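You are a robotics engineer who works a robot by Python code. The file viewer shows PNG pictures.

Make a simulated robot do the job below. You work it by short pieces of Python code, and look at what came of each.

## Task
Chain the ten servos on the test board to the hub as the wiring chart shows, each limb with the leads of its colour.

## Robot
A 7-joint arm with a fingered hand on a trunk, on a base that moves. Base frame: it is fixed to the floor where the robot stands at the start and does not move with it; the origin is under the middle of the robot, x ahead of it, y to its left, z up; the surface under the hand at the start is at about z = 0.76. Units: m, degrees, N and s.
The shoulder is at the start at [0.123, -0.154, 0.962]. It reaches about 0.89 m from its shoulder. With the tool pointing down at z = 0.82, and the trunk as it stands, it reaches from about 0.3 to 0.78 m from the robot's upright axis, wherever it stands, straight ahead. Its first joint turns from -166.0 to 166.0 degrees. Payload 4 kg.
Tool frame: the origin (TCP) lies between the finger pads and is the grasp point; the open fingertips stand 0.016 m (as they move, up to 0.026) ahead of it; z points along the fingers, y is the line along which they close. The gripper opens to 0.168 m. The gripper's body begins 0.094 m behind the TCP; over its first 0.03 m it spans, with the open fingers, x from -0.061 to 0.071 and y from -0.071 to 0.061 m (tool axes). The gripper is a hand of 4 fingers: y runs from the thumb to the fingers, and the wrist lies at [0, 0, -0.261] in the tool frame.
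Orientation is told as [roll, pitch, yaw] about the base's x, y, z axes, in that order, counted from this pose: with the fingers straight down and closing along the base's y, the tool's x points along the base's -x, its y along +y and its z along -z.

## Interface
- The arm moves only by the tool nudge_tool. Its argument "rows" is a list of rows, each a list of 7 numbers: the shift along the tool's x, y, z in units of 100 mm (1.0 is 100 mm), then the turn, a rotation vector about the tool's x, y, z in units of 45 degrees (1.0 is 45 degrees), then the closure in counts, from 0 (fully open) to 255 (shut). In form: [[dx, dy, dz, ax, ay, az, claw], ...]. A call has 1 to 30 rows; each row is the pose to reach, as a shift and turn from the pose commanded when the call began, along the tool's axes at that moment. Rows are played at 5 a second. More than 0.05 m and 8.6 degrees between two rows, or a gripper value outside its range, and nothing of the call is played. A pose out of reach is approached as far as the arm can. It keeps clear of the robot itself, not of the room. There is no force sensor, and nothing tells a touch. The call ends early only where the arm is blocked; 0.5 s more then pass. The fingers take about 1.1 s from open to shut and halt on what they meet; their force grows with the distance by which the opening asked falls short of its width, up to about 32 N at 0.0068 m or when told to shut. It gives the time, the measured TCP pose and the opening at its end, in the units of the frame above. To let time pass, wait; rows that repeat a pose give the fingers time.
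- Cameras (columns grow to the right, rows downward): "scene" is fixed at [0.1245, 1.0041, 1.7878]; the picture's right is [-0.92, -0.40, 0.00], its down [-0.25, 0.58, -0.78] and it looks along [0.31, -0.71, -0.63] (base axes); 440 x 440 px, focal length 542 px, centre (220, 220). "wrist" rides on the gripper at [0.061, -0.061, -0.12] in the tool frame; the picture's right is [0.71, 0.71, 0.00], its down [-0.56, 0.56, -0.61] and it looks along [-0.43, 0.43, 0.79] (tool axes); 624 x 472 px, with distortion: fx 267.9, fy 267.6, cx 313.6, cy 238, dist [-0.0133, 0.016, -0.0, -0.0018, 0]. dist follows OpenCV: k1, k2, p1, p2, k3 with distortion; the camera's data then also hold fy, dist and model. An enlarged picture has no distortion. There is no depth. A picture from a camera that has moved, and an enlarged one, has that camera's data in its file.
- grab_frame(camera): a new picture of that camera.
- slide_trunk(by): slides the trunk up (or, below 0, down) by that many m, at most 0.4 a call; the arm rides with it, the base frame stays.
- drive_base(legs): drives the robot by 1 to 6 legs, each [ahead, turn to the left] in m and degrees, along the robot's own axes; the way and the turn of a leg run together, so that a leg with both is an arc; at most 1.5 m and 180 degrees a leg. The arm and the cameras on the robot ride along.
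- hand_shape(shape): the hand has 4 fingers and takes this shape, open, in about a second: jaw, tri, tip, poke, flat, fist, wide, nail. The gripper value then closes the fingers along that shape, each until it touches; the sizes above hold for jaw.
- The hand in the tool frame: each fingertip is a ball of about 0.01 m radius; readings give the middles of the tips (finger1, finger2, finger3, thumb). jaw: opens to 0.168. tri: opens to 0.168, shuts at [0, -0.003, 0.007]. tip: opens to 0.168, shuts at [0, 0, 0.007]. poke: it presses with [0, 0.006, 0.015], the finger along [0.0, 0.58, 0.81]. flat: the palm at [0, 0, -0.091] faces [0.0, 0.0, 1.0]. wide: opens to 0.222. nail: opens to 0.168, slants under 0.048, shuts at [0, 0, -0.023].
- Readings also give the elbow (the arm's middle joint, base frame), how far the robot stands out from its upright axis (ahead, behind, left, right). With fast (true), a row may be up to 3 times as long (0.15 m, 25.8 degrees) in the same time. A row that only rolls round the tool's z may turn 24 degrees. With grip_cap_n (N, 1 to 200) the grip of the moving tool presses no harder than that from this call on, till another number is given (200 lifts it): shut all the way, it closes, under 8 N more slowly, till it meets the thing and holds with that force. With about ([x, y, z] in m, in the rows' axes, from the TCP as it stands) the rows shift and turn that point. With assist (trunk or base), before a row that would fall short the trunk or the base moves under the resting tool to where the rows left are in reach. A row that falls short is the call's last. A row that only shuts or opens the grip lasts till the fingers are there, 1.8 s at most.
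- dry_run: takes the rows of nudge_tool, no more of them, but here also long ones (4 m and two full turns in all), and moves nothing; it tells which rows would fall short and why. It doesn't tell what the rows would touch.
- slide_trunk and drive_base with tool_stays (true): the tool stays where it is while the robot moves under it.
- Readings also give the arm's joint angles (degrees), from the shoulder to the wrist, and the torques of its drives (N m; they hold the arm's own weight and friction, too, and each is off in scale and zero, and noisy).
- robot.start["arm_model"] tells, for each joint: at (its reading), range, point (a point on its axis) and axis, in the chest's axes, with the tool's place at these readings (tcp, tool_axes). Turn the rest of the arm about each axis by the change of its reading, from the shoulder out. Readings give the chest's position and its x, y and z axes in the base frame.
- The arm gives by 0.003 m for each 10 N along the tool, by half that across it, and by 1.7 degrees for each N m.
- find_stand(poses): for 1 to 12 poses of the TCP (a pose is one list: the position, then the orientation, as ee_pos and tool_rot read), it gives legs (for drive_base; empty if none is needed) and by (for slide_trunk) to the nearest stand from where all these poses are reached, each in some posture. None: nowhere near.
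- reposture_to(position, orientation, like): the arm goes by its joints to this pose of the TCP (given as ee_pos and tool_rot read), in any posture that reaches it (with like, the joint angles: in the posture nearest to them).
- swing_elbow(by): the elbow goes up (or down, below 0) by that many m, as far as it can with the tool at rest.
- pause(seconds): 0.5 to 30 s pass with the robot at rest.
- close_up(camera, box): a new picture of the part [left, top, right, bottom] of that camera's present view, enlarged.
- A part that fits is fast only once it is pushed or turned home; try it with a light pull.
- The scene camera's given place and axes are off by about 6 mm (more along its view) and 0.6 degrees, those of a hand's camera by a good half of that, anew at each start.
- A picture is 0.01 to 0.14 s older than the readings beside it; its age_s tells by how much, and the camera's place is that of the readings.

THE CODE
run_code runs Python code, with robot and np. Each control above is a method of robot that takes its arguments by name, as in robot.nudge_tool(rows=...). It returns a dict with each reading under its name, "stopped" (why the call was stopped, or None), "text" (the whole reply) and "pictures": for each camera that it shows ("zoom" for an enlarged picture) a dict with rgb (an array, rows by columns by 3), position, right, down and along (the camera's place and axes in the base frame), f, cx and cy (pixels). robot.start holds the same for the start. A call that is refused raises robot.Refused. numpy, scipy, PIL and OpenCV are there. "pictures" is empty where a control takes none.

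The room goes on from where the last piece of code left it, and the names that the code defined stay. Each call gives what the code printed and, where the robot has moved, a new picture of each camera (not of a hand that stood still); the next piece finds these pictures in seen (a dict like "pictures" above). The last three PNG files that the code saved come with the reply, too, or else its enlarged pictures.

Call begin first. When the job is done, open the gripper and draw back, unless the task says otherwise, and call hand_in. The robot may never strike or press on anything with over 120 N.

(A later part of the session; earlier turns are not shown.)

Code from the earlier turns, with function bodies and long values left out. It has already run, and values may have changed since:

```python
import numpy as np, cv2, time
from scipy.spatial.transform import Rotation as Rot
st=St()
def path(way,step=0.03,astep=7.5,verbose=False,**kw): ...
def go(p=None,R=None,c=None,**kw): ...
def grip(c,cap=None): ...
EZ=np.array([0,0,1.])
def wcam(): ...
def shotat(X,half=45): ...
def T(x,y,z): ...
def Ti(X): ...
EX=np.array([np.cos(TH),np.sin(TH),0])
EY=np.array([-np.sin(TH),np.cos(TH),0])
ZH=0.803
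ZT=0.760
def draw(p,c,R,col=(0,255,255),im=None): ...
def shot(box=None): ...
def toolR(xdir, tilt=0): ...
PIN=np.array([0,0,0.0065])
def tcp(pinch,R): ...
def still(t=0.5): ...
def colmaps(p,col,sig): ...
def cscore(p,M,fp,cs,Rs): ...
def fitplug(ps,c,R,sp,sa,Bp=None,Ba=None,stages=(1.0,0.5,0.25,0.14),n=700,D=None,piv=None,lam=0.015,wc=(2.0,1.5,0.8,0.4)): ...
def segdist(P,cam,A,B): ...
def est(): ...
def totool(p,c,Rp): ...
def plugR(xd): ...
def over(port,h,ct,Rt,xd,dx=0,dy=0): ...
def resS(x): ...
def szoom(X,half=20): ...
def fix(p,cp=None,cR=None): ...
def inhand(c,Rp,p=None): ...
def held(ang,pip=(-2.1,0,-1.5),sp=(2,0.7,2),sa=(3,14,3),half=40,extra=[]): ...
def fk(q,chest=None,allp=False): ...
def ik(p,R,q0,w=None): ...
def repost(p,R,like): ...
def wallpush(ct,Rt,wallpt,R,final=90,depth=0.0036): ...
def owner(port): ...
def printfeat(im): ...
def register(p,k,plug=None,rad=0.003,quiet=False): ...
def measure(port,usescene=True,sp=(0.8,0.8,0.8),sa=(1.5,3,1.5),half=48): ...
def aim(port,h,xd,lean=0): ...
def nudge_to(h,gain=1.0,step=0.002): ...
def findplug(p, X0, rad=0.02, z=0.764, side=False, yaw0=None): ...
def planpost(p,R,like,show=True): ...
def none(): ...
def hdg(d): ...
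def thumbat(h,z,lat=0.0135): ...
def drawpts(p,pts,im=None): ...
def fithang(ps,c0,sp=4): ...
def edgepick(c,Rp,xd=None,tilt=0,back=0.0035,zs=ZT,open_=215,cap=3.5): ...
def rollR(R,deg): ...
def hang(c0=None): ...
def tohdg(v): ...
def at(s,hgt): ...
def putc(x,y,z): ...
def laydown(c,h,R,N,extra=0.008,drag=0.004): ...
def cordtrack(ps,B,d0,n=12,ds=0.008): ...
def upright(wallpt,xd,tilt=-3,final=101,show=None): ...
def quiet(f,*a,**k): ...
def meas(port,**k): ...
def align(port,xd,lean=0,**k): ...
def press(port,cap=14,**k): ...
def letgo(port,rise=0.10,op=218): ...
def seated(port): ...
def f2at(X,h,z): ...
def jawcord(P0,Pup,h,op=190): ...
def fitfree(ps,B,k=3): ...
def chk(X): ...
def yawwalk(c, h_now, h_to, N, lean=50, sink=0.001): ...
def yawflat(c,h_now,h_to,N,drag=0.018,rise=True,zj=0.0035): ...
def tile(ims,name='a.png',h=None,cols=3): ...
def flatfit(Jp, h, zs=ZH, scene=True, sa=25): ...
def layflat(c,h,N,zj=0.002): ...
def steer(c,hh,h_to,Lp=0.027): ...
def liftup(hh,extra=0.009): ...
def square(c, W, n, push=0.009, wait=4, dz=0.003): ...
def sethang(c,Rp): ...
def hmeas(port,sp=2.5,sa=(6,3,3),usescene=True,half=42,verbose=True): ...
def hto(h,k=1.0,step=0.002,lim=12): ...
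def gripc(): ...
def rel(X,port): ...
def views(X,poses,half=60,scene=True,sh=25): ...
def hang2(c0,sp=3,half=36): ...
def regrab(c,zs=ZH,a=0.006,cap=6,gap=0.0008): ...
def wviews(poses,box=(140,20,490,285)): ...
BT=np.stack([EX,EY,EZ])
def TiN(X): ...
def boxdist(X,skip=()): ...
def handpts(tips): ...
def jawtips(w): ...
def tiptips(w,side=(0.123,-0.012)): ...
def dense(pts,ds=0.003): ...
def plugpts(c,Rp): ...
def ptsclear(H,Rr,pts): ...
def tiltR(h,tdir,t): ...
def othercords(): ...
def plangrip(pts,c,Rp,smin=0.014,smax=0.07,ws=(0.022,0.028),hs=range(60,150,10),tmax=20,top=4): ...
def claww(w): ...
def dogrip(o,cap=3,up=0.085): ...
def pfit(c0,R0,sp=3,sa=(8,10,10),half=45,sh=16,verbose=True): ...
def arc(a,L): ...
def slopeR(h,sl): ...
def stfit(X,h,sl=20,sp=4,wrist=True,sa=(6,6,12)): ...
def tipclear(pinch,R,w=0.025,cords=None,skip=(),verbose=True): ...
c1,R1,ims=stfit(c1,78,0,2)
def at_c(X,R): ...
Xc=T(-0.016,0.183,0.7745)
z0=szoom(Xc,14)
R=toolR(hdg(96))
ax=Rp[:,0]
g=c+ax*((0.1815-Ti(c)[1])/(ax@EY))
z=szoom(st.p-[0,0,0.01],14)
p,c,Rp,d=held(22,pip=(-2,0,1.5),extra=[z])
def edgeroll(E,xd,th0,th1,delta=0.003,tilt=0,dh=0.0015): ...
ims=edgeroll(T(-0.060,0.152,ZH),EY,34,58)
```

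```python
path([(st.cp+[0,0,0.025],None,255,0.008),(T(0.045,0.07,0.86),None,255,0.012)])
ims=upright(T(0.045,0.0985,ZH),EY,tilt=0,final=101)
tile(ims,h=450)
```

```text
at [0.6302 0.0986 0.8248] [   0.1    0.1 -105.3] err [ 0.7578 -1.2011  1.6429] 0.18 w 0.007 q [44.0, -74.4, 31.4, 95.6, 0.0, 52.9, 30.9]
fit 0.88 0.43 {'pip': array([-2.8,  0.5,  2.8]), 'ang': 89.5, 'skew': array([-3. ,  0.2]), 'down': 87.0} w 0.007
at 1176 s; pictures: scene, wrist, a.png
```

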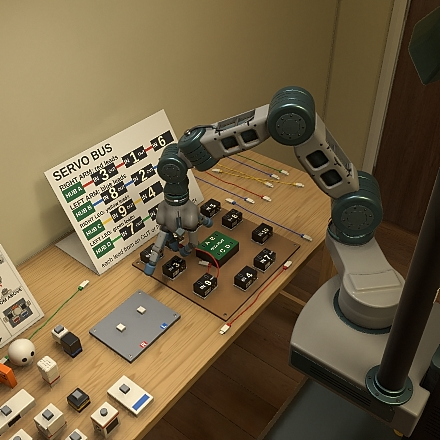

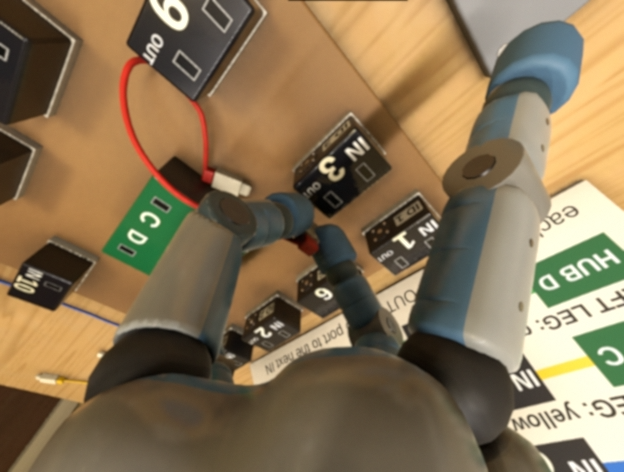

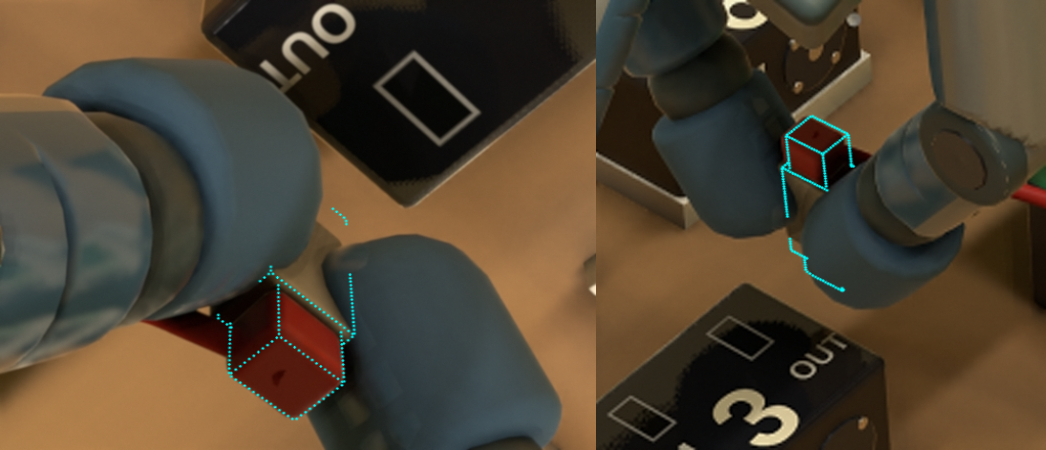

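```python
grip(255,cap=7); still(); print(st.w)
path([(st.cp+[0,0,0.02],None,255,0.008),(T(0.125,0.1116,0.86),None,255,0.012)]); still()
z=szoom(st.p-[0,0,0.012],14); p,c,Rp,d=held(89,pip=(-2.8,0,2.8),sa=(4,6,3),sp=(1.5,0.5,1.5),extra=[z])
ims=align('1o',EY)
tile([draw(p,c,Rp),draw(z,c,Rp)]+ims,h=400,cols=4)
```

```text
0.006
fit 1.01 0.43 {'pip': array([-2.2, -0.3,  2.2]), 'ang': 86.8, 'skew': array([-8.6,  4.4]), 'down': 80.8} w 0.006
tool rpy [   8.7   -3.1 -101.4]
  tip [ 0.1 -3.4  4. ] lean [ 0.7 -6.7] yaw 0.5 pip [-2.1 -0.5  3.3] ang 93.7 cc 0.59 err [0.  0.1 0.7]
  tip [ 0.1 -2.1  2.2] lean [  0.2 -10.1] yaw -0.7 pip [-2.5 -0.5  4.1] ang 97.1 cc 0.63 err [ 0.7 -0.5  1.6]
  tip [-0.1 -1.5 -0.3] lean [ -0.3 -10.8] yaw -1.7 pip [-2.8 -0.3  4.3] ang 97.8 cc 0.63 err [-0.4 -0.5  0.6]
at 1186 s; pictures: scene, wrist, a.png
```

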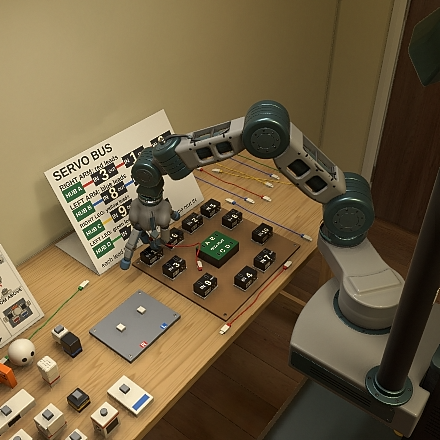

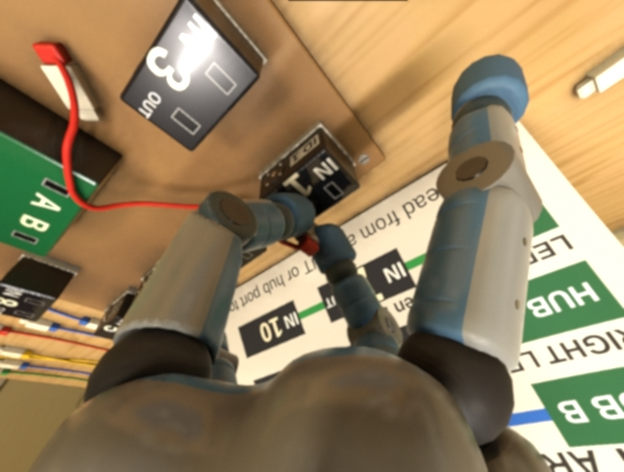

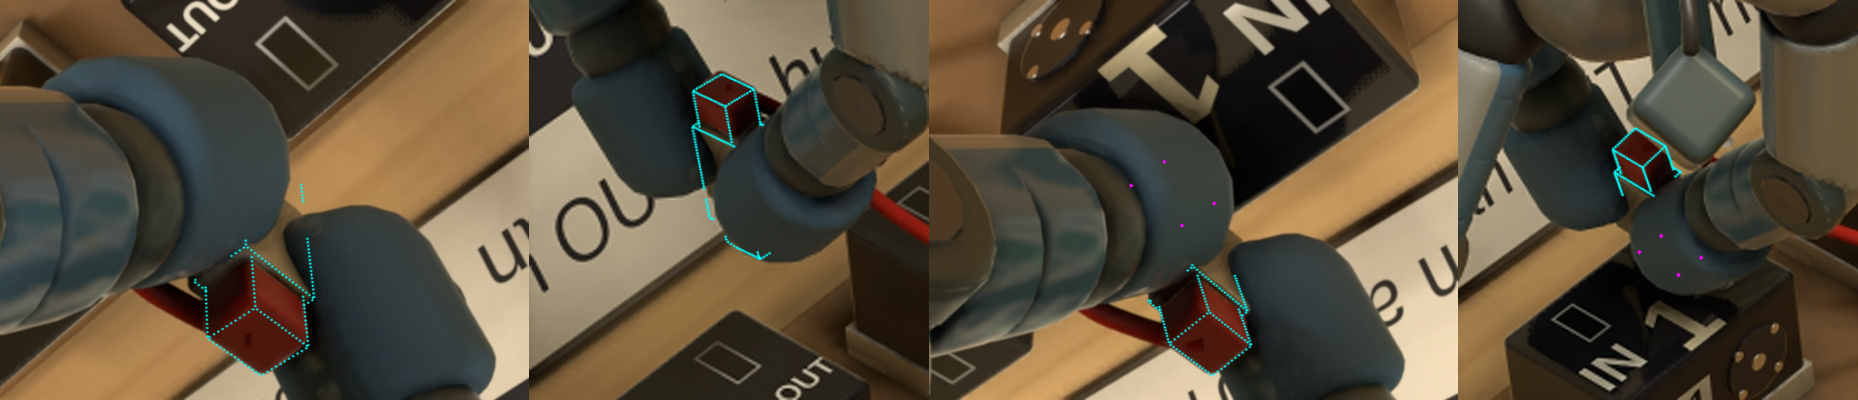

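```python
go(st.cp+[0,0,0.012],step=0.004); go(T(0.11,0.10,0.87),toolR(hdg(108)),step=0.008,astep=4); still()
z=szoom(st.p-[0,0,0.012],12); p,c,Rp,d=held(93,pip=(-2.5,0,3.3),sa=(6,8,6),sp=(1.5,0.7,1.5),extra=[z]); print(np.round(st.tips*1000,1).tolist())
tile([p,z,draw(p,c,Rp),draw(z,c,Rp)],h=450,cols=2)
```

```text
fit 1.28 0.77 {'pip': array([-1.8, -0.7,  4.8]), 'ang': 101.2, 'skew': array([-3.4,  1.6]), 'down': 78.2} w 0.006
[[100.5, 0.1, 4.3], [-0.5, 12.2, 5.8], [-109.3, -0.2, 0.2], [0.1, -8.9, 5.2]]
at 1189 s; pictures: scene, wrist, a.png
```

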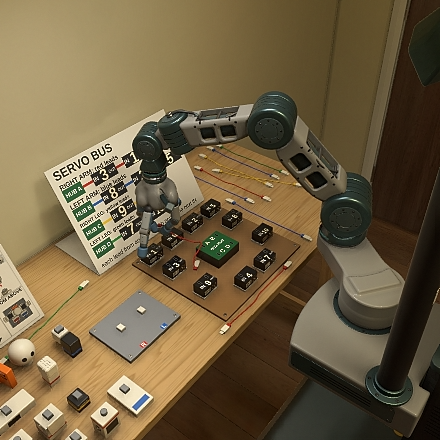

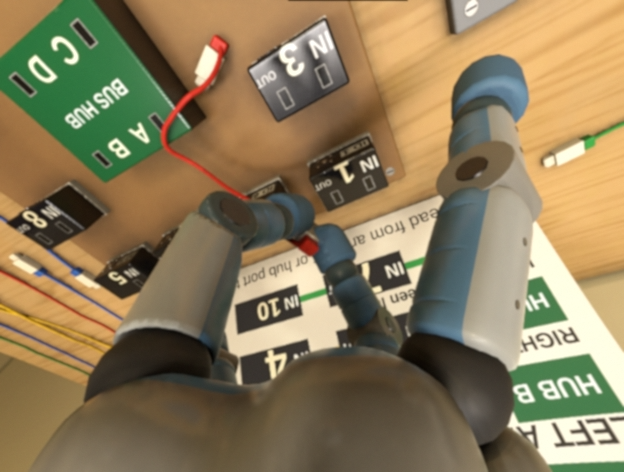

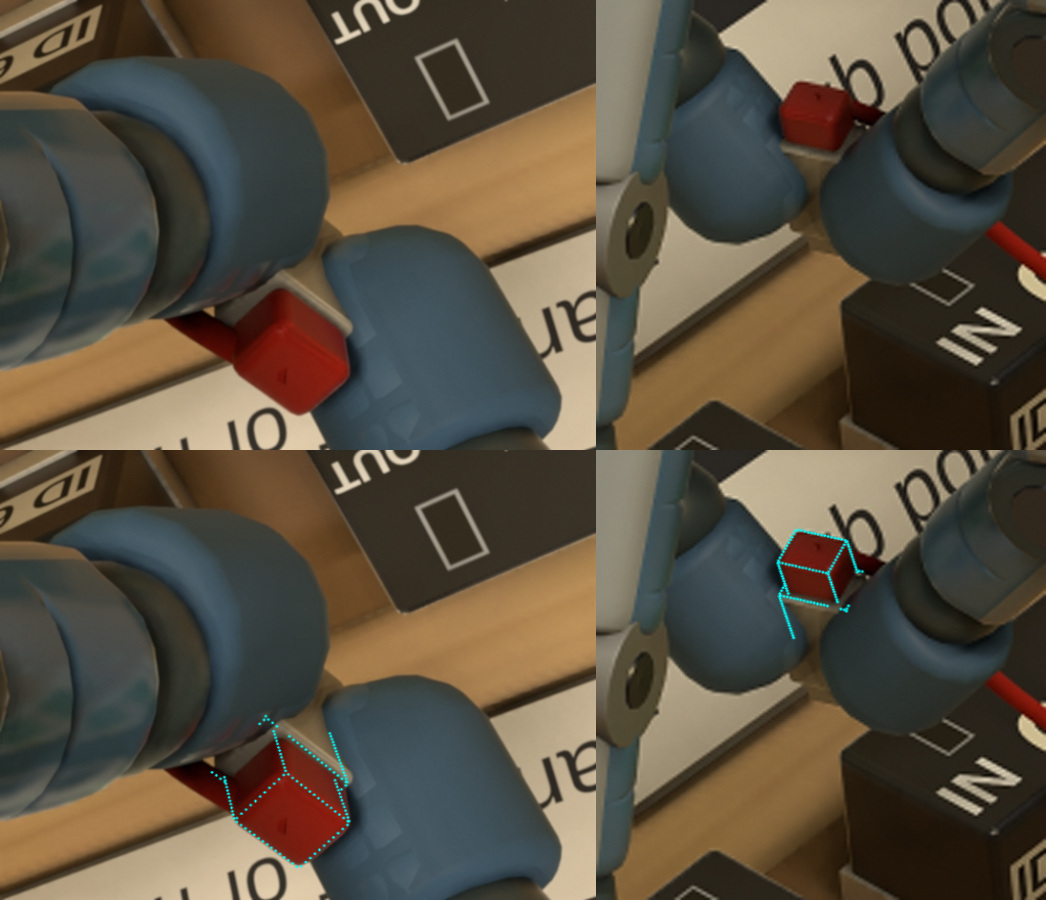

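```python
def requick(N,h,a=-0.0035,t=0.0,keep_tilt=False,cap=6,op=231):
    # stand the held plug upright on N (face normal h), then re-pinch at (a,t)
    R=plugR(hdg(h))@st.Rt.T; tip=st.ct+0.017*st.Rt[:,0]; p=N-R@tip
    path([(np.r_[st.cp[:2],max(st.cp[2],p[2]+0.012)],None,255,0.008),(p+[0,0,0.012],R,255,0.01),(p+[0,0,0.002],R,255,0.004),(None,None,255),(p,R,255)],astep=4); still()
    err=st.p-st.cp; R2=R if keep_tilt else toolR(hdg(h)); p2=tcp(N+[0,0,0.017-a]+t*hdg(h),R2)
    Rm=R@Rot.from_rotvec(0.4*Rot.from_matrix(R.T@R2).as_rotvec()).as_matrix()
    path([(p+0.2*(p2-p),Rm,op),(p2,R2,op),(p2,R2,255),(p2,R2,255)],grip_cap_n=cap,astep=8.5); still()
    print('requick',np.round(err*1000,1),st.w,np.round(st.tips*1000,1).tolist())
print(np.round(plugR(hdg(90)),2), np.round(st.R@st.Rt,2))
grip(255,cap=4)
requick(T(0.119,0.130,ZH),112)
go(st.cp+[0,0,0.012],step=0.004); still()
z=szoom(st.p-[0,0,0.012],12); p,c,Rp,d=held(90,pip=(-3.5,0,0),sa=(6,12,6),sp=(2,0.7,2),extra=[z])
tile([draw(p,c,Rp),draw(z,c,Rp)],h=450,cols=2)
```

```text
[[-0.   -0.96  0.27]
 [-0.    0.27  0.96]
 [-1.    0.    0.  ]] [[-0.06 -1.   -0.02]
 [-0.2  -0.01  0.98]
 [-0.98  0.06 -0.2 ]]
requick [-0.9 -0.9  0.1] 0.009 [[98.5, 0.1, 3.9], [-0.2, 14.5, 7.0], [-98.8, 0.0, 4.3], [0.4, -12.3, 5.5]]
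fit 1.37 0.86 {'pip': array([-5.3, -0.5,  2.9]), 'ang': 91.1, 'skew': array([ 1.5, -0.6]), 'down': 88.2} w 0.009
at 1197 s; pictures: scene, wrist, a.png
```

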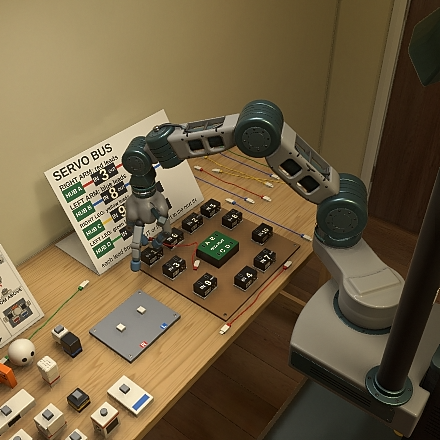

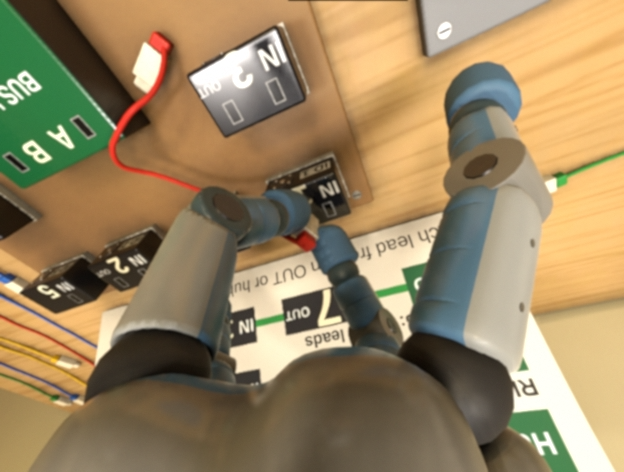

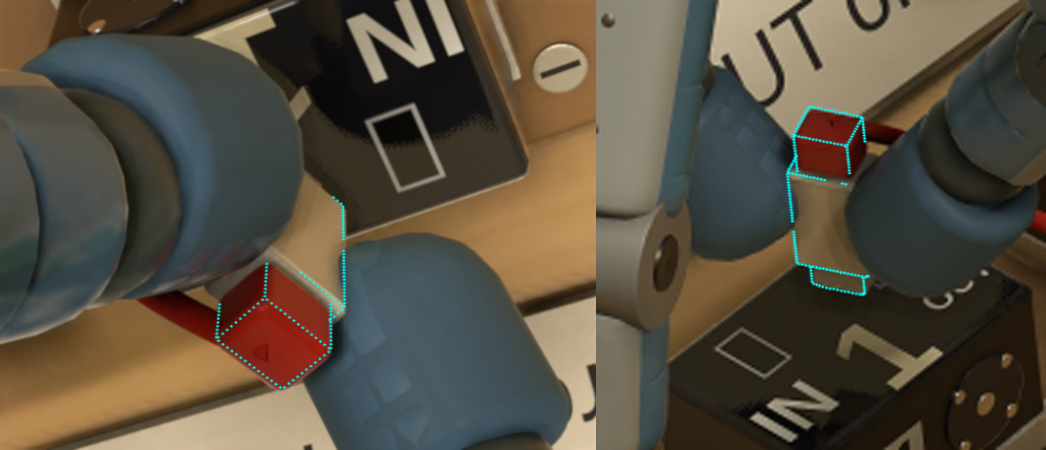

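```python
requick(T(0.119,0.130,ZH),112,a=-0.003,t=-0.0015,keep_tilt=True)
go(st.cp+[0,0,0.012],step=0.004); still()
z=szoom(st.p-[0,0,0.012],12); p,c,Rp,d=held(90,pip=(-4,0,0),sa=(6,12,6),sp=(2,0.7,2),extra=[z])
tile([draw(p,c,Rp),draw(z,c,Rp)],h=450,cols=2)
```

```text
requick [ 0.3 -0.1  0.8] 0.0 [[106.7, 0.3, 0.4], [-0.2, 8.1, 6.5], [-106.2, 0.6, 0.4], [-0.6, -7.2, 6.8]]
fit 0.78 0.28 {'pip': array([-10.6,  -2.4,   0.9]), 'ang': 63.2, 'skew': array([ 1.9, -7.9]), 'down': 62.1} w 0.0
at 1203 s; pictures: scene, wrist, a.png
```

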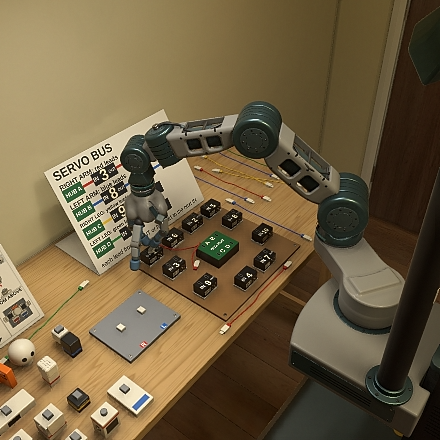

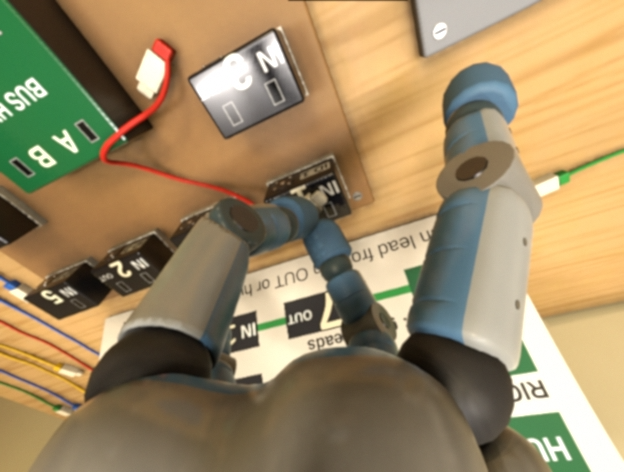

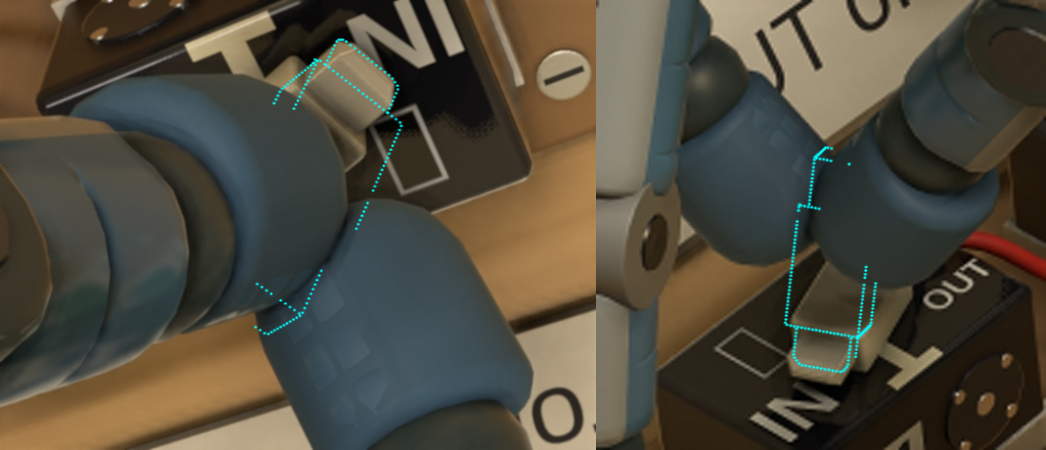

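```python
grip(200); go(st.cp+[0,0,0.04]-0.02*EY,step=0.01); still()
X=T(0.121,0.118,ZH+0.004); w=shotat(X,40); c,Rp=findplug(w,X,0.015,ZH+0.004,yaw0=100-15)
Z=szoom(T(0.06,0.09,0.8),35); W=shot()
for h in (95,102,110): tipclear(np.r_[(c-0.003*Rp[:,0])[:2],ZH+0.0103],toolR(hdg(h)))
tile([draw(w,c,Rp),Z,W],h=450)
```

```text
plug at [0.1226 0.1237 0.807 ] heading in table frame 110.3 fit 0.89 2.24 1.0
 clear f1,f2,f3,th [[61.6, 1.2, 21.6, 1.5], [52.6, 1.2, 10.0, 1.5]]
 clear f1,f2,f3,th [[55.8, 1.1, 23.1, 1.3], [48.5, 1.1, 10.4, 1.3]]
 clear f1,f2,f3,th [[51.9, 0.7, 28.9, 0.9], [43.8, 0.7, 18.0, 0.9]]
at 1206 s; pictures: scene, wrist, a.png
```

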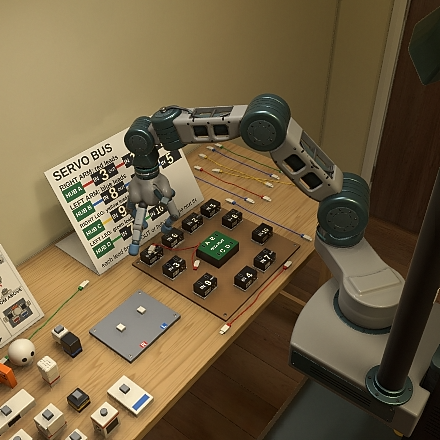

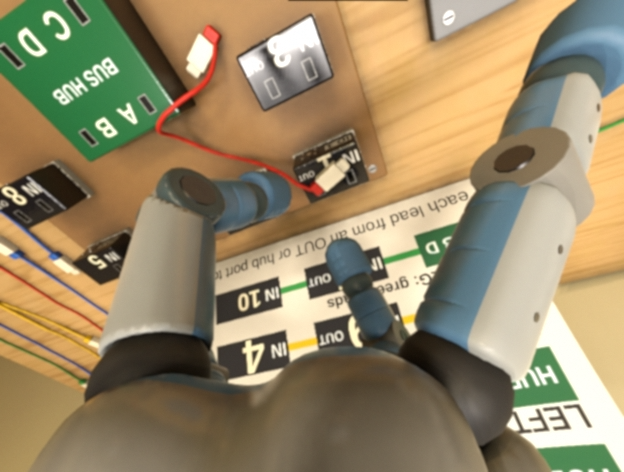

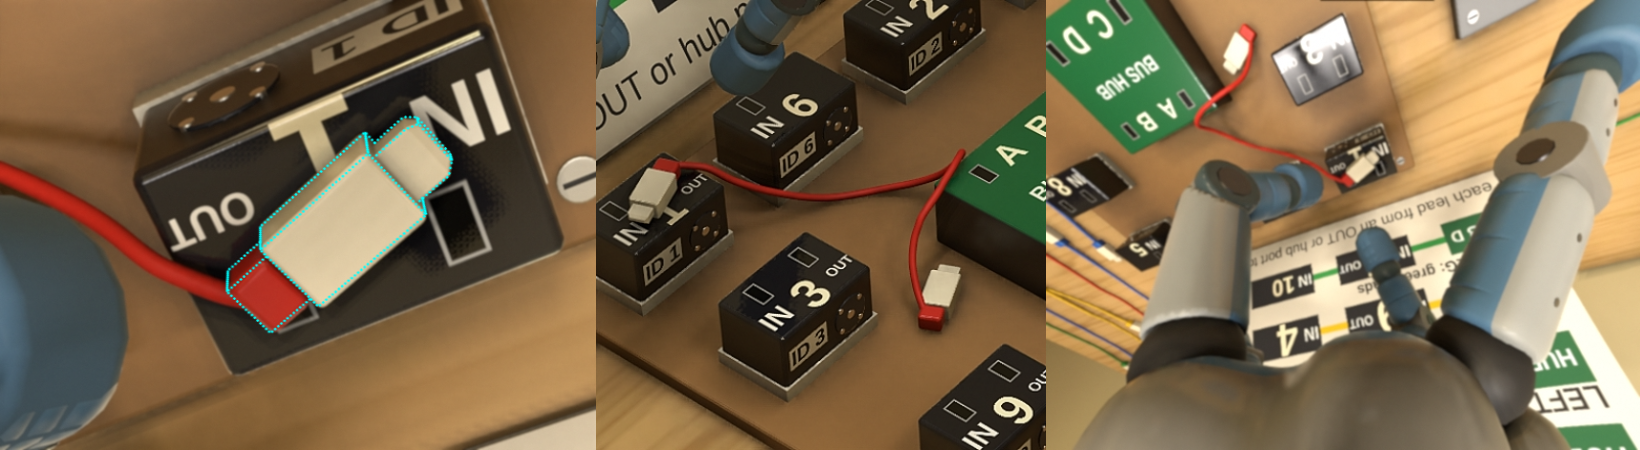

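```python
R=edgepick(c,Rp,zs=ZH,back=0.003)
go(st.cp+[0,0,0.012],step=0.004); still(); c1,R1,ims=stfit(c+[0,0,0.012],110,0,2); sethang(c1,R1)
R=toolR(hdg(90)); Xc=T(0.046,0.152+0.027+0.014,ZH+0.002)
path([(at_c(T(0.06,0.16,ZH+0.022),R),R,255,0.008),(at_c(Xc+[0,0,0.015],R),R,255,0.008),(at_c(Xc,R),R,255,0.004),(None,None,255)]); still()
z0=szoom(T(0.04,0.13,0.80),30); grip(215); still(1.5)
z1=szoom(T(0.04,0.13,0.80),30); w=shot([170,100,450,312])
tile(ims+[z0,z1,w],h=450)
```

```text
edge grip w 0.0199 err [-0.2 -1.   0.2]
 plug [0.1174 0.1273 0.8157] hdg 103.0 slope 14.6 roll 1.2 fit 1.49 0.51
at 1219 s; pictures: scene, wrist, a.png
```

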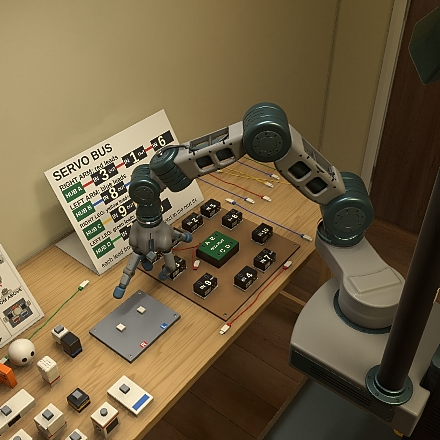

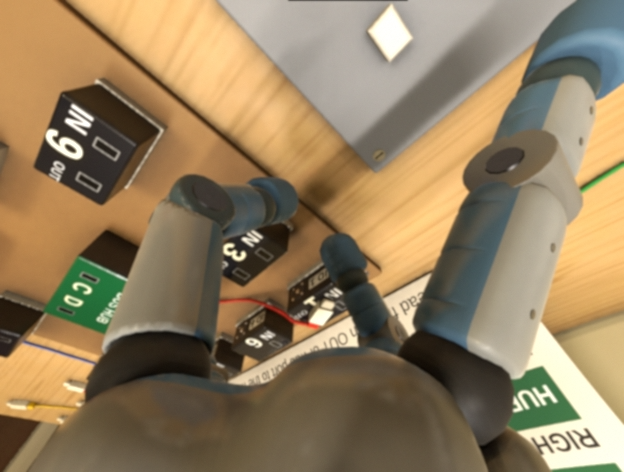

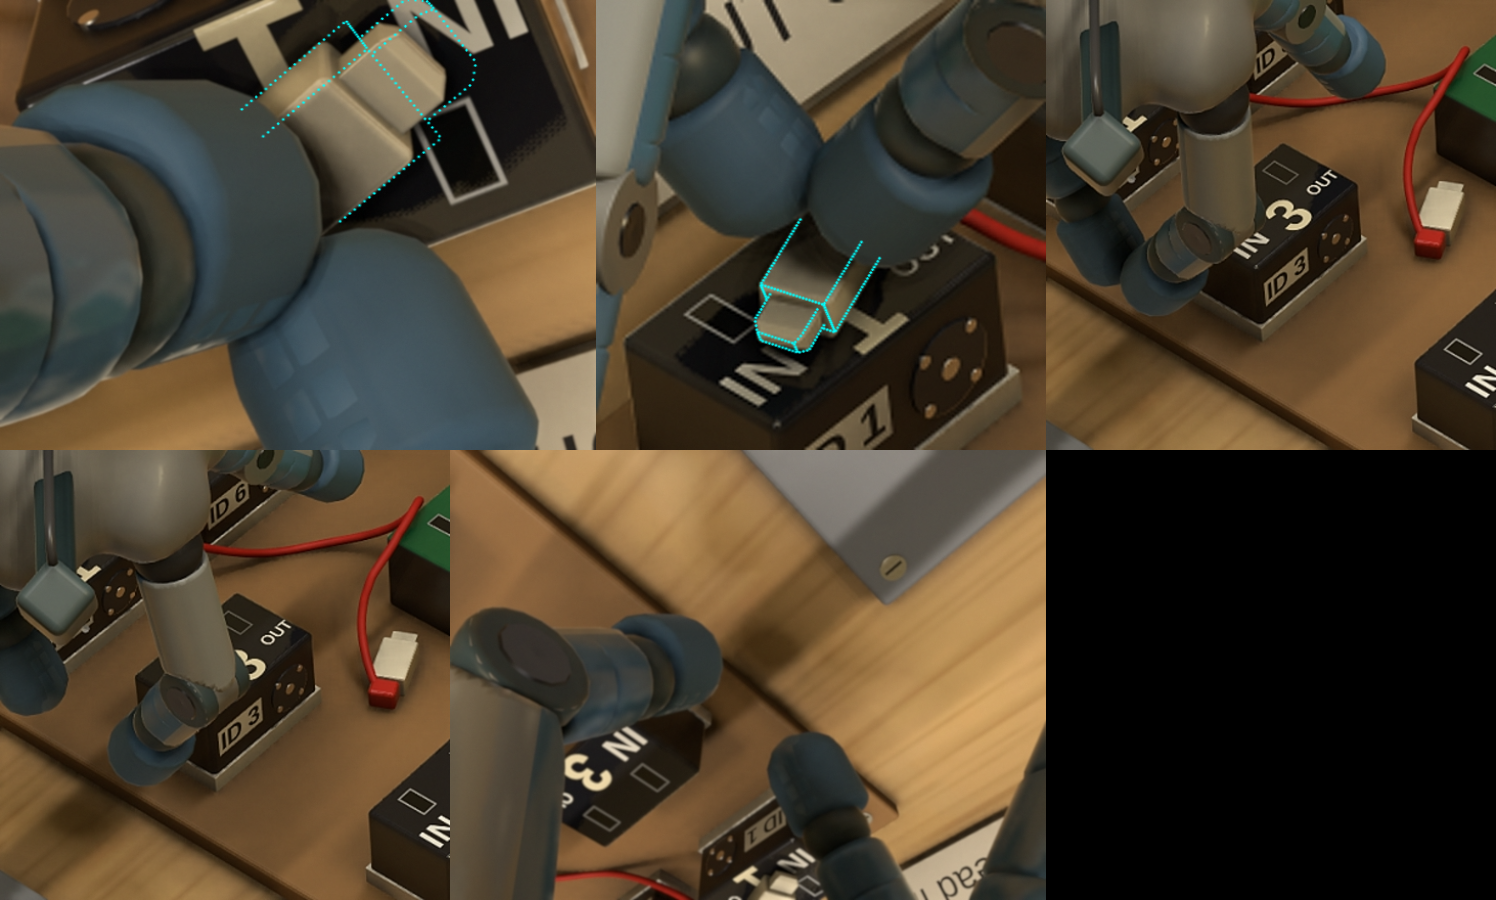

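```python
def edgepick(c,Rp,xd=None,tilt=0,back=0.003,zs=ZT,open_=217,cap=3.5,hz=0.0098):
    R=toolR(Rp[:,0] if xd is None else xd,tilt); g=c-back*Rp[:,0]
    def at(z): return tcp(np.r_[g[:2],z],R)
    path([(at(zs+0.03),R,open_,0.015),(at(zs+hz),R,open_,0.005),(None,None,open_)])
    grip(255,cap=cap); still(0.6); print('edge grip w',st.w,'err',np.round((st.p-st.cp)*1000,1))
    if st.w>0.0115: go(st.cp+[0,0,0.001]); still(0.6); print(' again w',st.w)
    assert 0.004<st.w<0.0115,'grip failed'
    return R
go(st.cp+[0,0,0.06],step=0.012); go(T(0.123,0.11,0.87),toolR(hdg(110))); still()
w=shotat(c,40); c,Rp=findplug(w,c,0.01,ZH+0.004,yaw0=110-15)
R=edgepick(c,Rp,zs=ZH,hz=0.0103,open_=222)
go(st.cp+[0,0,0.012],step=0.004); still(); c1,R1,ims=stfit(c+[0,0,0.012],110,0,2); sethang(c1,R1); print(st.w)
assert st.w>0.004
R=toolR(hdg(90)); Xc=T(0.046,0.152+0.027+0.014,ZH+0.002)
path([(at_c(T(0.06,0.16,ZH+0.022),R),R,255,0.008),(at_c(Xc+[0,0,0.015],R),R,255,0.008),(at_c(Xc,R),R,255,0.004),(None,None,255)]); still()
z0=szoom(T(0.04,0.13,0.80),30); grip(215); still(1.5)
z1=szoom(T(0.04,0.13,0.80),30); w=shot([170,100,450,312])
tile(ims+[z0,z1,w],h=450)
```

```text
plug at [0.1231 0.1232 0.807 ] heading in table frame 110.4 fit 0.85 2.19 1.0
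edge grip w 0.0073 err [-1.1  0.   1.4]
 plug [0.123  0.1233 0.8177] hdg 112.1 slope -1.0 roll -0.5 fit 1.81 0.94
0.0073
at 1235 s; pictures: scene, wrist, a.png
```

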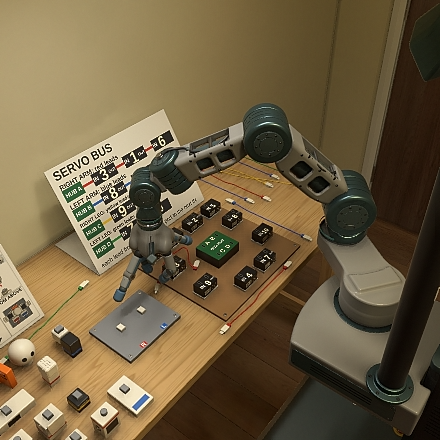

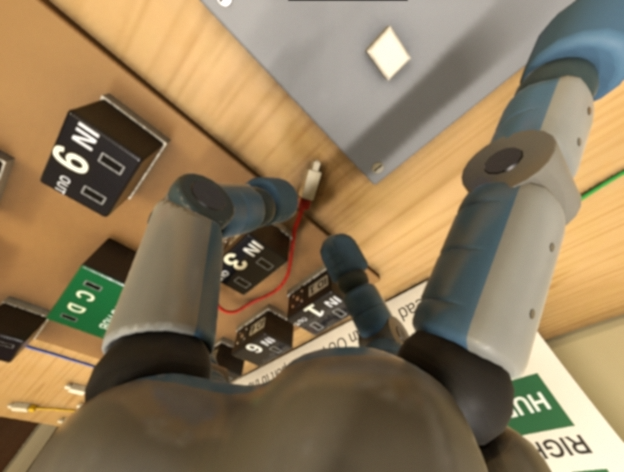

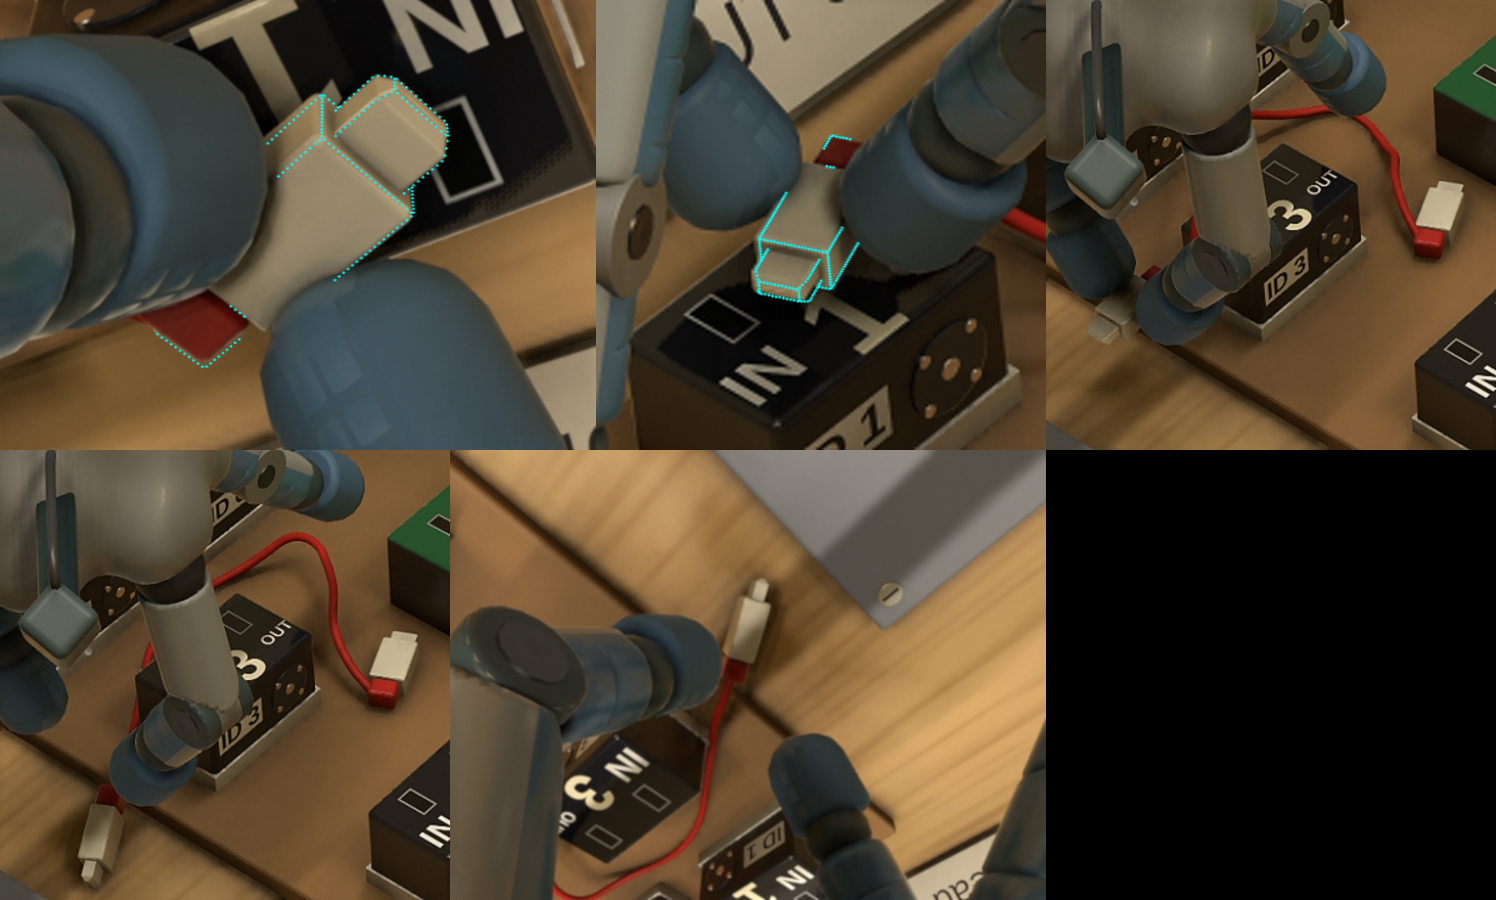

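```python
go(st.cp+[0,0,0.03],step=0.01); grip(190); still()
X=T(0.052,0.187,0.768); ps=[shotat(X,40),szoom(X,16)]
Rs=slopeR(112,15)@Rot.from_rotvec([np.pi/2,0,0]).as_matrix()
c,Rp,s_,x=fitplug(ps,X,Rs,[5,5,1.5],[10,12,8],stages=(2,1,0.5,0.25,0.14),wc=(2,2,1.5,0.8,0.4))
def desc(c,Rp): print(' plug',np.round(Ti(c),4),'hdg',round(tohdg(Rp[:,0]),1),'slope',round(np.degrees(np.arcsin(-Rp[2,0])),1),'width elev',round(np.degrees(np.arcsin(Rp[2,1])),1),'normal elev',round(np.degrees(np.arcsin(Rp[2,2])),1))
desc(c,Rp); print(s_,st.cc)
for h in (95,105,115): tipclear(np.r_[(c-0.001*Rp[:,0])[:2],ZT+0.0105],toolR(hdg(h)),0.022)
tile([draw(p,c,Rp) for p in ps]+[szoom(T(0.05,0.11,0.79),30)],h=450)
```

```text
plug [0.0434 0.1919 0.7669] hdg 116.4 slope 19.7 width elev 69.9 normal elev -3.6
1.3018751619263869 0.8377841891673384
 clear f1,f2,f3,th [[8.8, 0.3, 8.8, 0.3], [-0.2, 0.3, -0.2, 0.3]]
 clear f1,f2,f3,th [[8.8, 0.3, 8.8, 0.3], [-0.2, 0.3, -0.2, 0.3]]
 clear f1,f2,f3,th [[8.8, 0.3, 5.1, -0.3], [-0.2, 0.3, -0.2, -0.3]]
at 1237 s; pictures: scene, wrist, a.png
```

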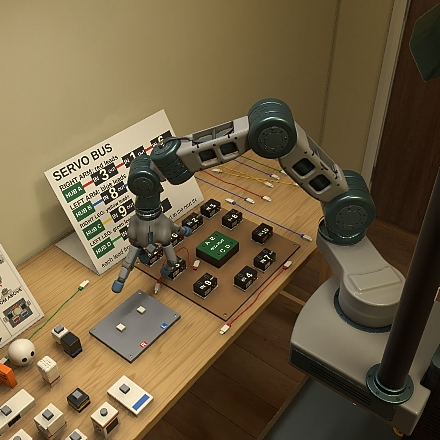

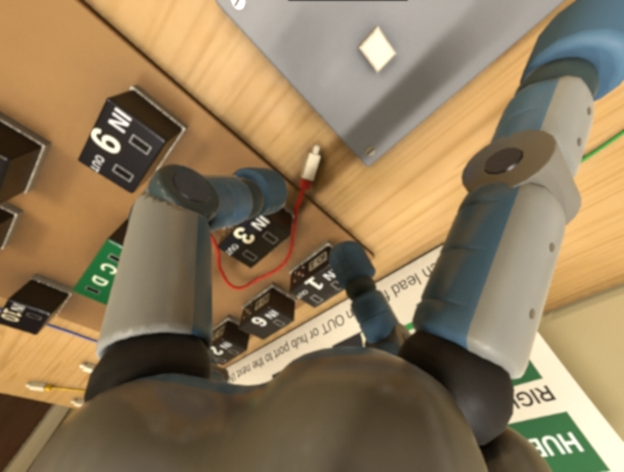

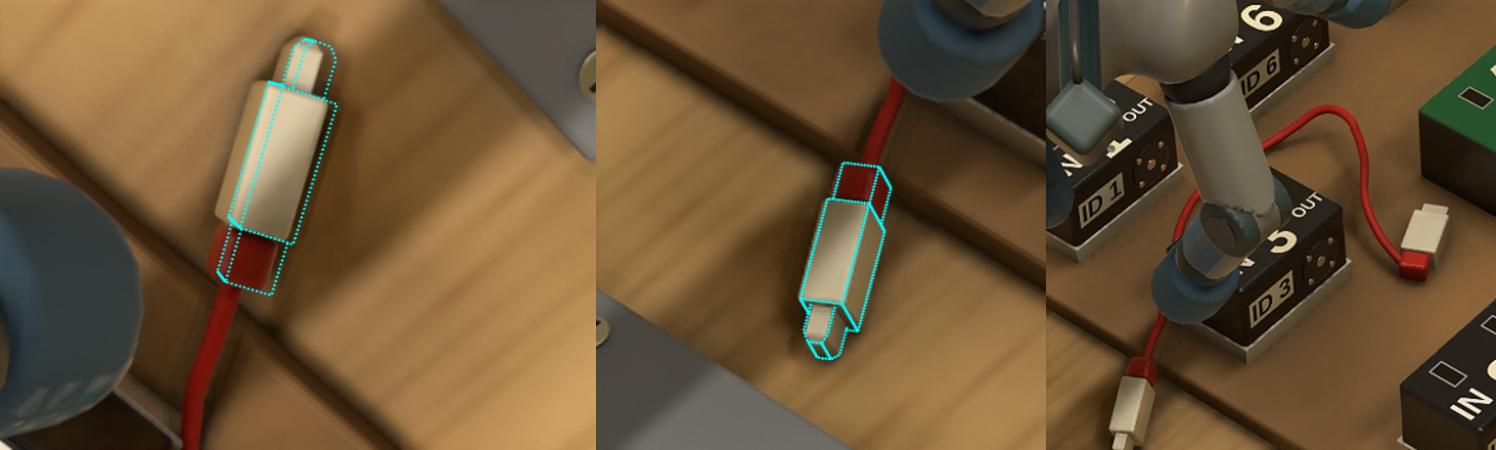

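```python
go(st.cp+0.02*EY-0.01*EX,toolR(hdg(113))); still(); w2=shotat(X,40)
c,Rp,s_,x=fitplug([ps[0],w2],np.r_[c[:2],0.7688],Rp,[2,2,0.4],[6,5,5],stages=(1,0.5,0.25,0.14)); desc(c,Rp); print(s_,st.cc)
ims=[draw(ps[0],c,Rp),draw(w2,c,Rp)]
R=toolR(hdg(113)); g=c-0.004*Rp[:,0]; g[2]=ZT+0.0102; tipclear(g,R,0.022); print(np.round(Rp.T@(g-c)*1000,1))
tile(ims,h=450)
```

```text
plug [0.0422 0.1922 0.7691] hdg 117.3 slope 21.0 width elev 69.0 normal elev 0.3
1.3014357144579705 0.8686957259475822
 clear f1,f2,f3,th [[8.5, -0.0, 6.1, -1.5], [-0.5, -0.0, -0.5, -1.5]]
[-3.9 -0.3 -0. ]
at 1239 s; pictures: scene, wrist, a.png
```

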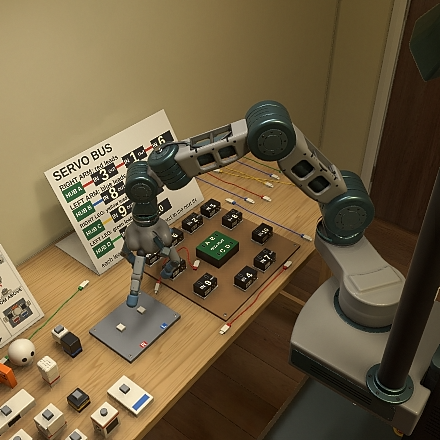

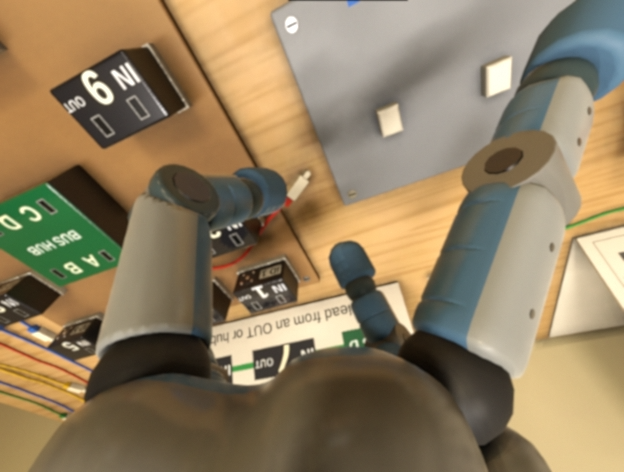

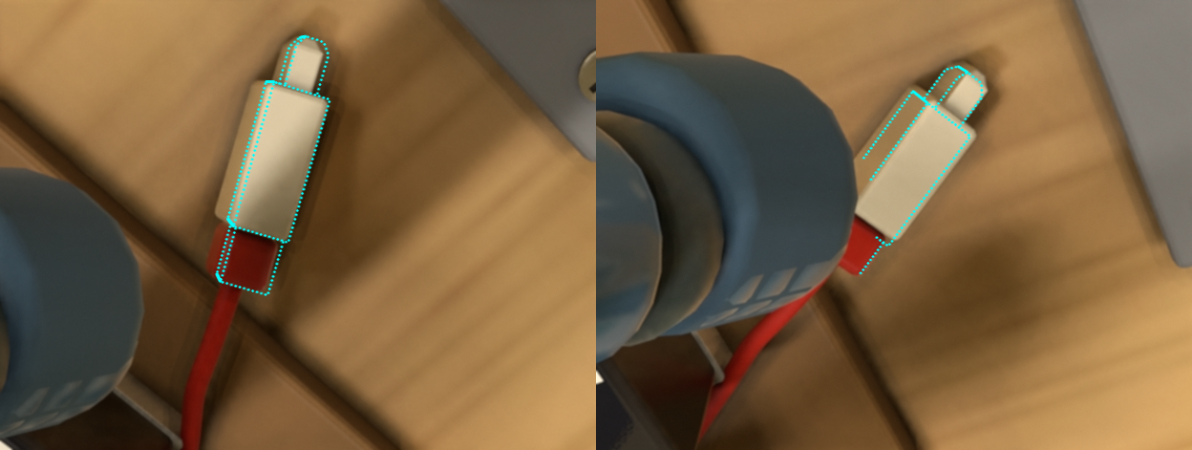

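```python
def held(ang,pip=(-2.1,0,-1.5),sp=(2,0.7,2),sa=(3,14,3),half=40,extra=[],thick=None):
    # pip in grip coordinates: along axis, along pinch line, across (toward the top side)
    if thick is not None: st.thick=thick
    t=np.radians(ang); pin=st.p+st.R@PIN
    p=shotat(pin+0.006*(st.R@[np.cos(t),0,np.sin(t)]),half); tp,tR=p['tp'],p['tR']; pin=tp+tR@(PIN+[0,0.5*st.tips[[1,3],1].mean(),0])
    a=tR@[np.cos(t),0,np.sin(t)]; w=-tR[:,1]; G=np.stack([a,w,np.cross(a,w)],1); c0=pin-G@np.array(pip)/1000
    Q=Rot.from_rotvec([np.pi/2,0,0]).as_matrix() if st.thick else np.eye(3)
    c,Rp,s_,x=fitplug([p]+extra,c0,G@Q,sp,sa,Bp=G,Ba=G,piv=Q.T@np.array(pip)/1000,stages=(1.2,0.6,0.3,0.14))
    d=inhand(c,Rp,p); print('fit',round(s_,2),round(st.cc,2),d,'w',st.w); st.ct,st.Rt=totool(p,c,Rp); st.d=d; st.fit=s_; return p,c,Rp,d
def GQ(): return Rot.from_rotvec([np.pi/2,0,0]).as_matrix() if st.thick else np.eye(3)
_inhand=inhand
def inhand(c,Rp,p=None): return _inhand(c,Rp@GQ().T,p)
R=toolR(hdg(111)); g=c-0.003*Rp[:,0]-0.001*EX; g[2]=ZT+0.0102; tipclear(g,R,0.02)
path([(tcp(g+[0,0,0.03],R),R,222,0.01),(tcp(g+0.001*EY,R),R,223,0.004),(tcp(g,R),R,223),(None,None,223)]); still(); print(np.round(BT@(st.p-st.cp)*1000,1))
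grip(255,cap=4); still(0.6); print(st.w,np.round(BT@(st.p-st.cp)*1000,1))
go(st.cp+[0,0,0.02]+0.003*EY,step=0.004); still()
z=szoom(st.p-[0,0,0.01],14); p,c,Rp,d=held(22,pip=(-3,0,1),extra=[z],thick=True)
tile([draw(p,c,Rp),draw(z,c,Rp)],h=450)
```

```text
clear f1,f2,f3,th [[8.5, -0.0, 8.5, -0.0], [-0.5, -0.0, -0.5, -0.0]]
[0.5 0.8 1.6]
0.0037 [1.2 1.2 0.4]
fit 1.31 0.85 {'pip': array([-3.9,  0.4,  1.4]), 'ang': 20.6, 'skew': array([-2.6,  2.7]), 'down': 20.6} w 0.0036
at 1247 s; pictures: scene, wrist, a.png
```

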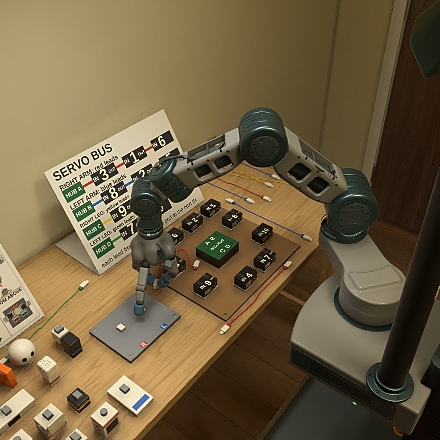

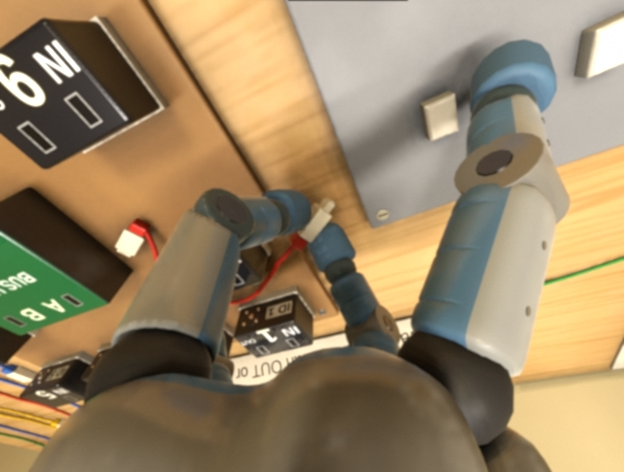

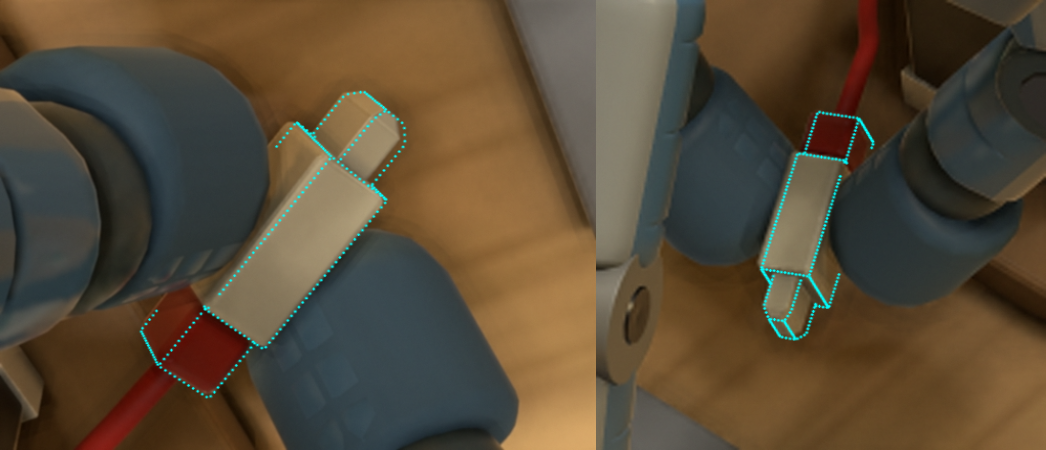

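```python
def wallup(W,xd,final=101,tilt=0,D0=0.017,depth=0.0036,mid=55,view=True):
    R=toolR(xd,tilt); pp=st.d['pip']/1000; th0=st.d['ang']+tilt; final=final+tilt
    prof=np.array([(0.017,0.0033),(0.0155,0.0045)] if st.thick else [(0.017,0.0011),(0.0155,0.0023)])-[pp[0],pp[2]]
    lat=st.R.T@(st.R@(st.ct+0.016*st.Rt[:,0])); side=R[:,1]*lat[1]
    def P(th,D,back=0):
        t=np.radians(th); hz=prof[:,0]*np.cos(t)+prof[:,1]*np.sin(t); vz=prof[1,0]*np.sin(t)-prof[1,1]*np.cos(t)
        return tcp(W-(hz.max()+back)*xd+(vz-D)*EZ,R)-side
    if th0>mid-10: D0=depth+0.003
    way=[(np.r_[st.cp[:2],max(st.cp[2],ZH+0.04)],None,255,0.008),(np.r_[P(th0,D0,0.004)[:2],ZH+0.04],R,255,0.012),(P(th0,D0,0.004),R,255,0.006),(None,None,255),(P(th0,D0,0.0015),R,255,0.002)]
    D1=D0-(D0-depth)*0.25; way+=[(P(th0,D1),R,255,0.002)]
    m=max(mid,th0+8); n=max(2,int((m-th0)/5)); way+=[(P(t,D),R,255) for t,D in zip(np.linspace(th0,m,n+1)[1:],np.linspace(D1,depth,n+1)[1:])]
    n=max(2,int((final-m)/6)); way+=[(P(t,depth),R,255) for t in np.linspace(m,final,n+1)[1:]]
    path(way); still(); print(' wall err',np.round(BT@(st.p-st.cp)*1000,1),st.w)
    path([(st.cp-0.006*xd,None,255,0.003),(st.cp-0.006*xd+[0,0,0.025],None,255,0.008)])
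    return final-tilt
def look(ang,h=110,sa=(7,6,3),pip=None,sp=(1.5,0.5,2)):
    if h is not None: go(None,toolR(hdg(h)),astep=5)
    still(); z=szoom(st.p-[0,0,0.012],12); pp=st.d['pip'] if pip is None else pip
    p,c,Rp,d=held(ang,pip=(pp[0],0,pp[2]),sa=sa,sp=sp,extra=[z]); return [draw(p,c,Rp),draw(z,c,Rp)]
tipclear(T(0.055,0.076,ZH-0.013),toolR(EY),0.004)
f=wallup(T(0.054,0.0985,ZH),EY,final=86)
ims=look(f-10); tile(ims,h=450)
```

```text
clear f1,f2,f3,th [[35.2, 4.6, 6.4, 9.8], [21.9, 4.6, 4.6, 9.8]]
 wall err [ 0.9 -1.1  1.8] 0.0036
fit 1.27 0.85 {'pip': array([-2.8,  0.1,  1.6]), 'ang': 80.0, 'skew': array([-0.9,  1.2]), 'down': 79.8} w 0.0036
at 1260 s; pictures: scene, wrist, a.png
```

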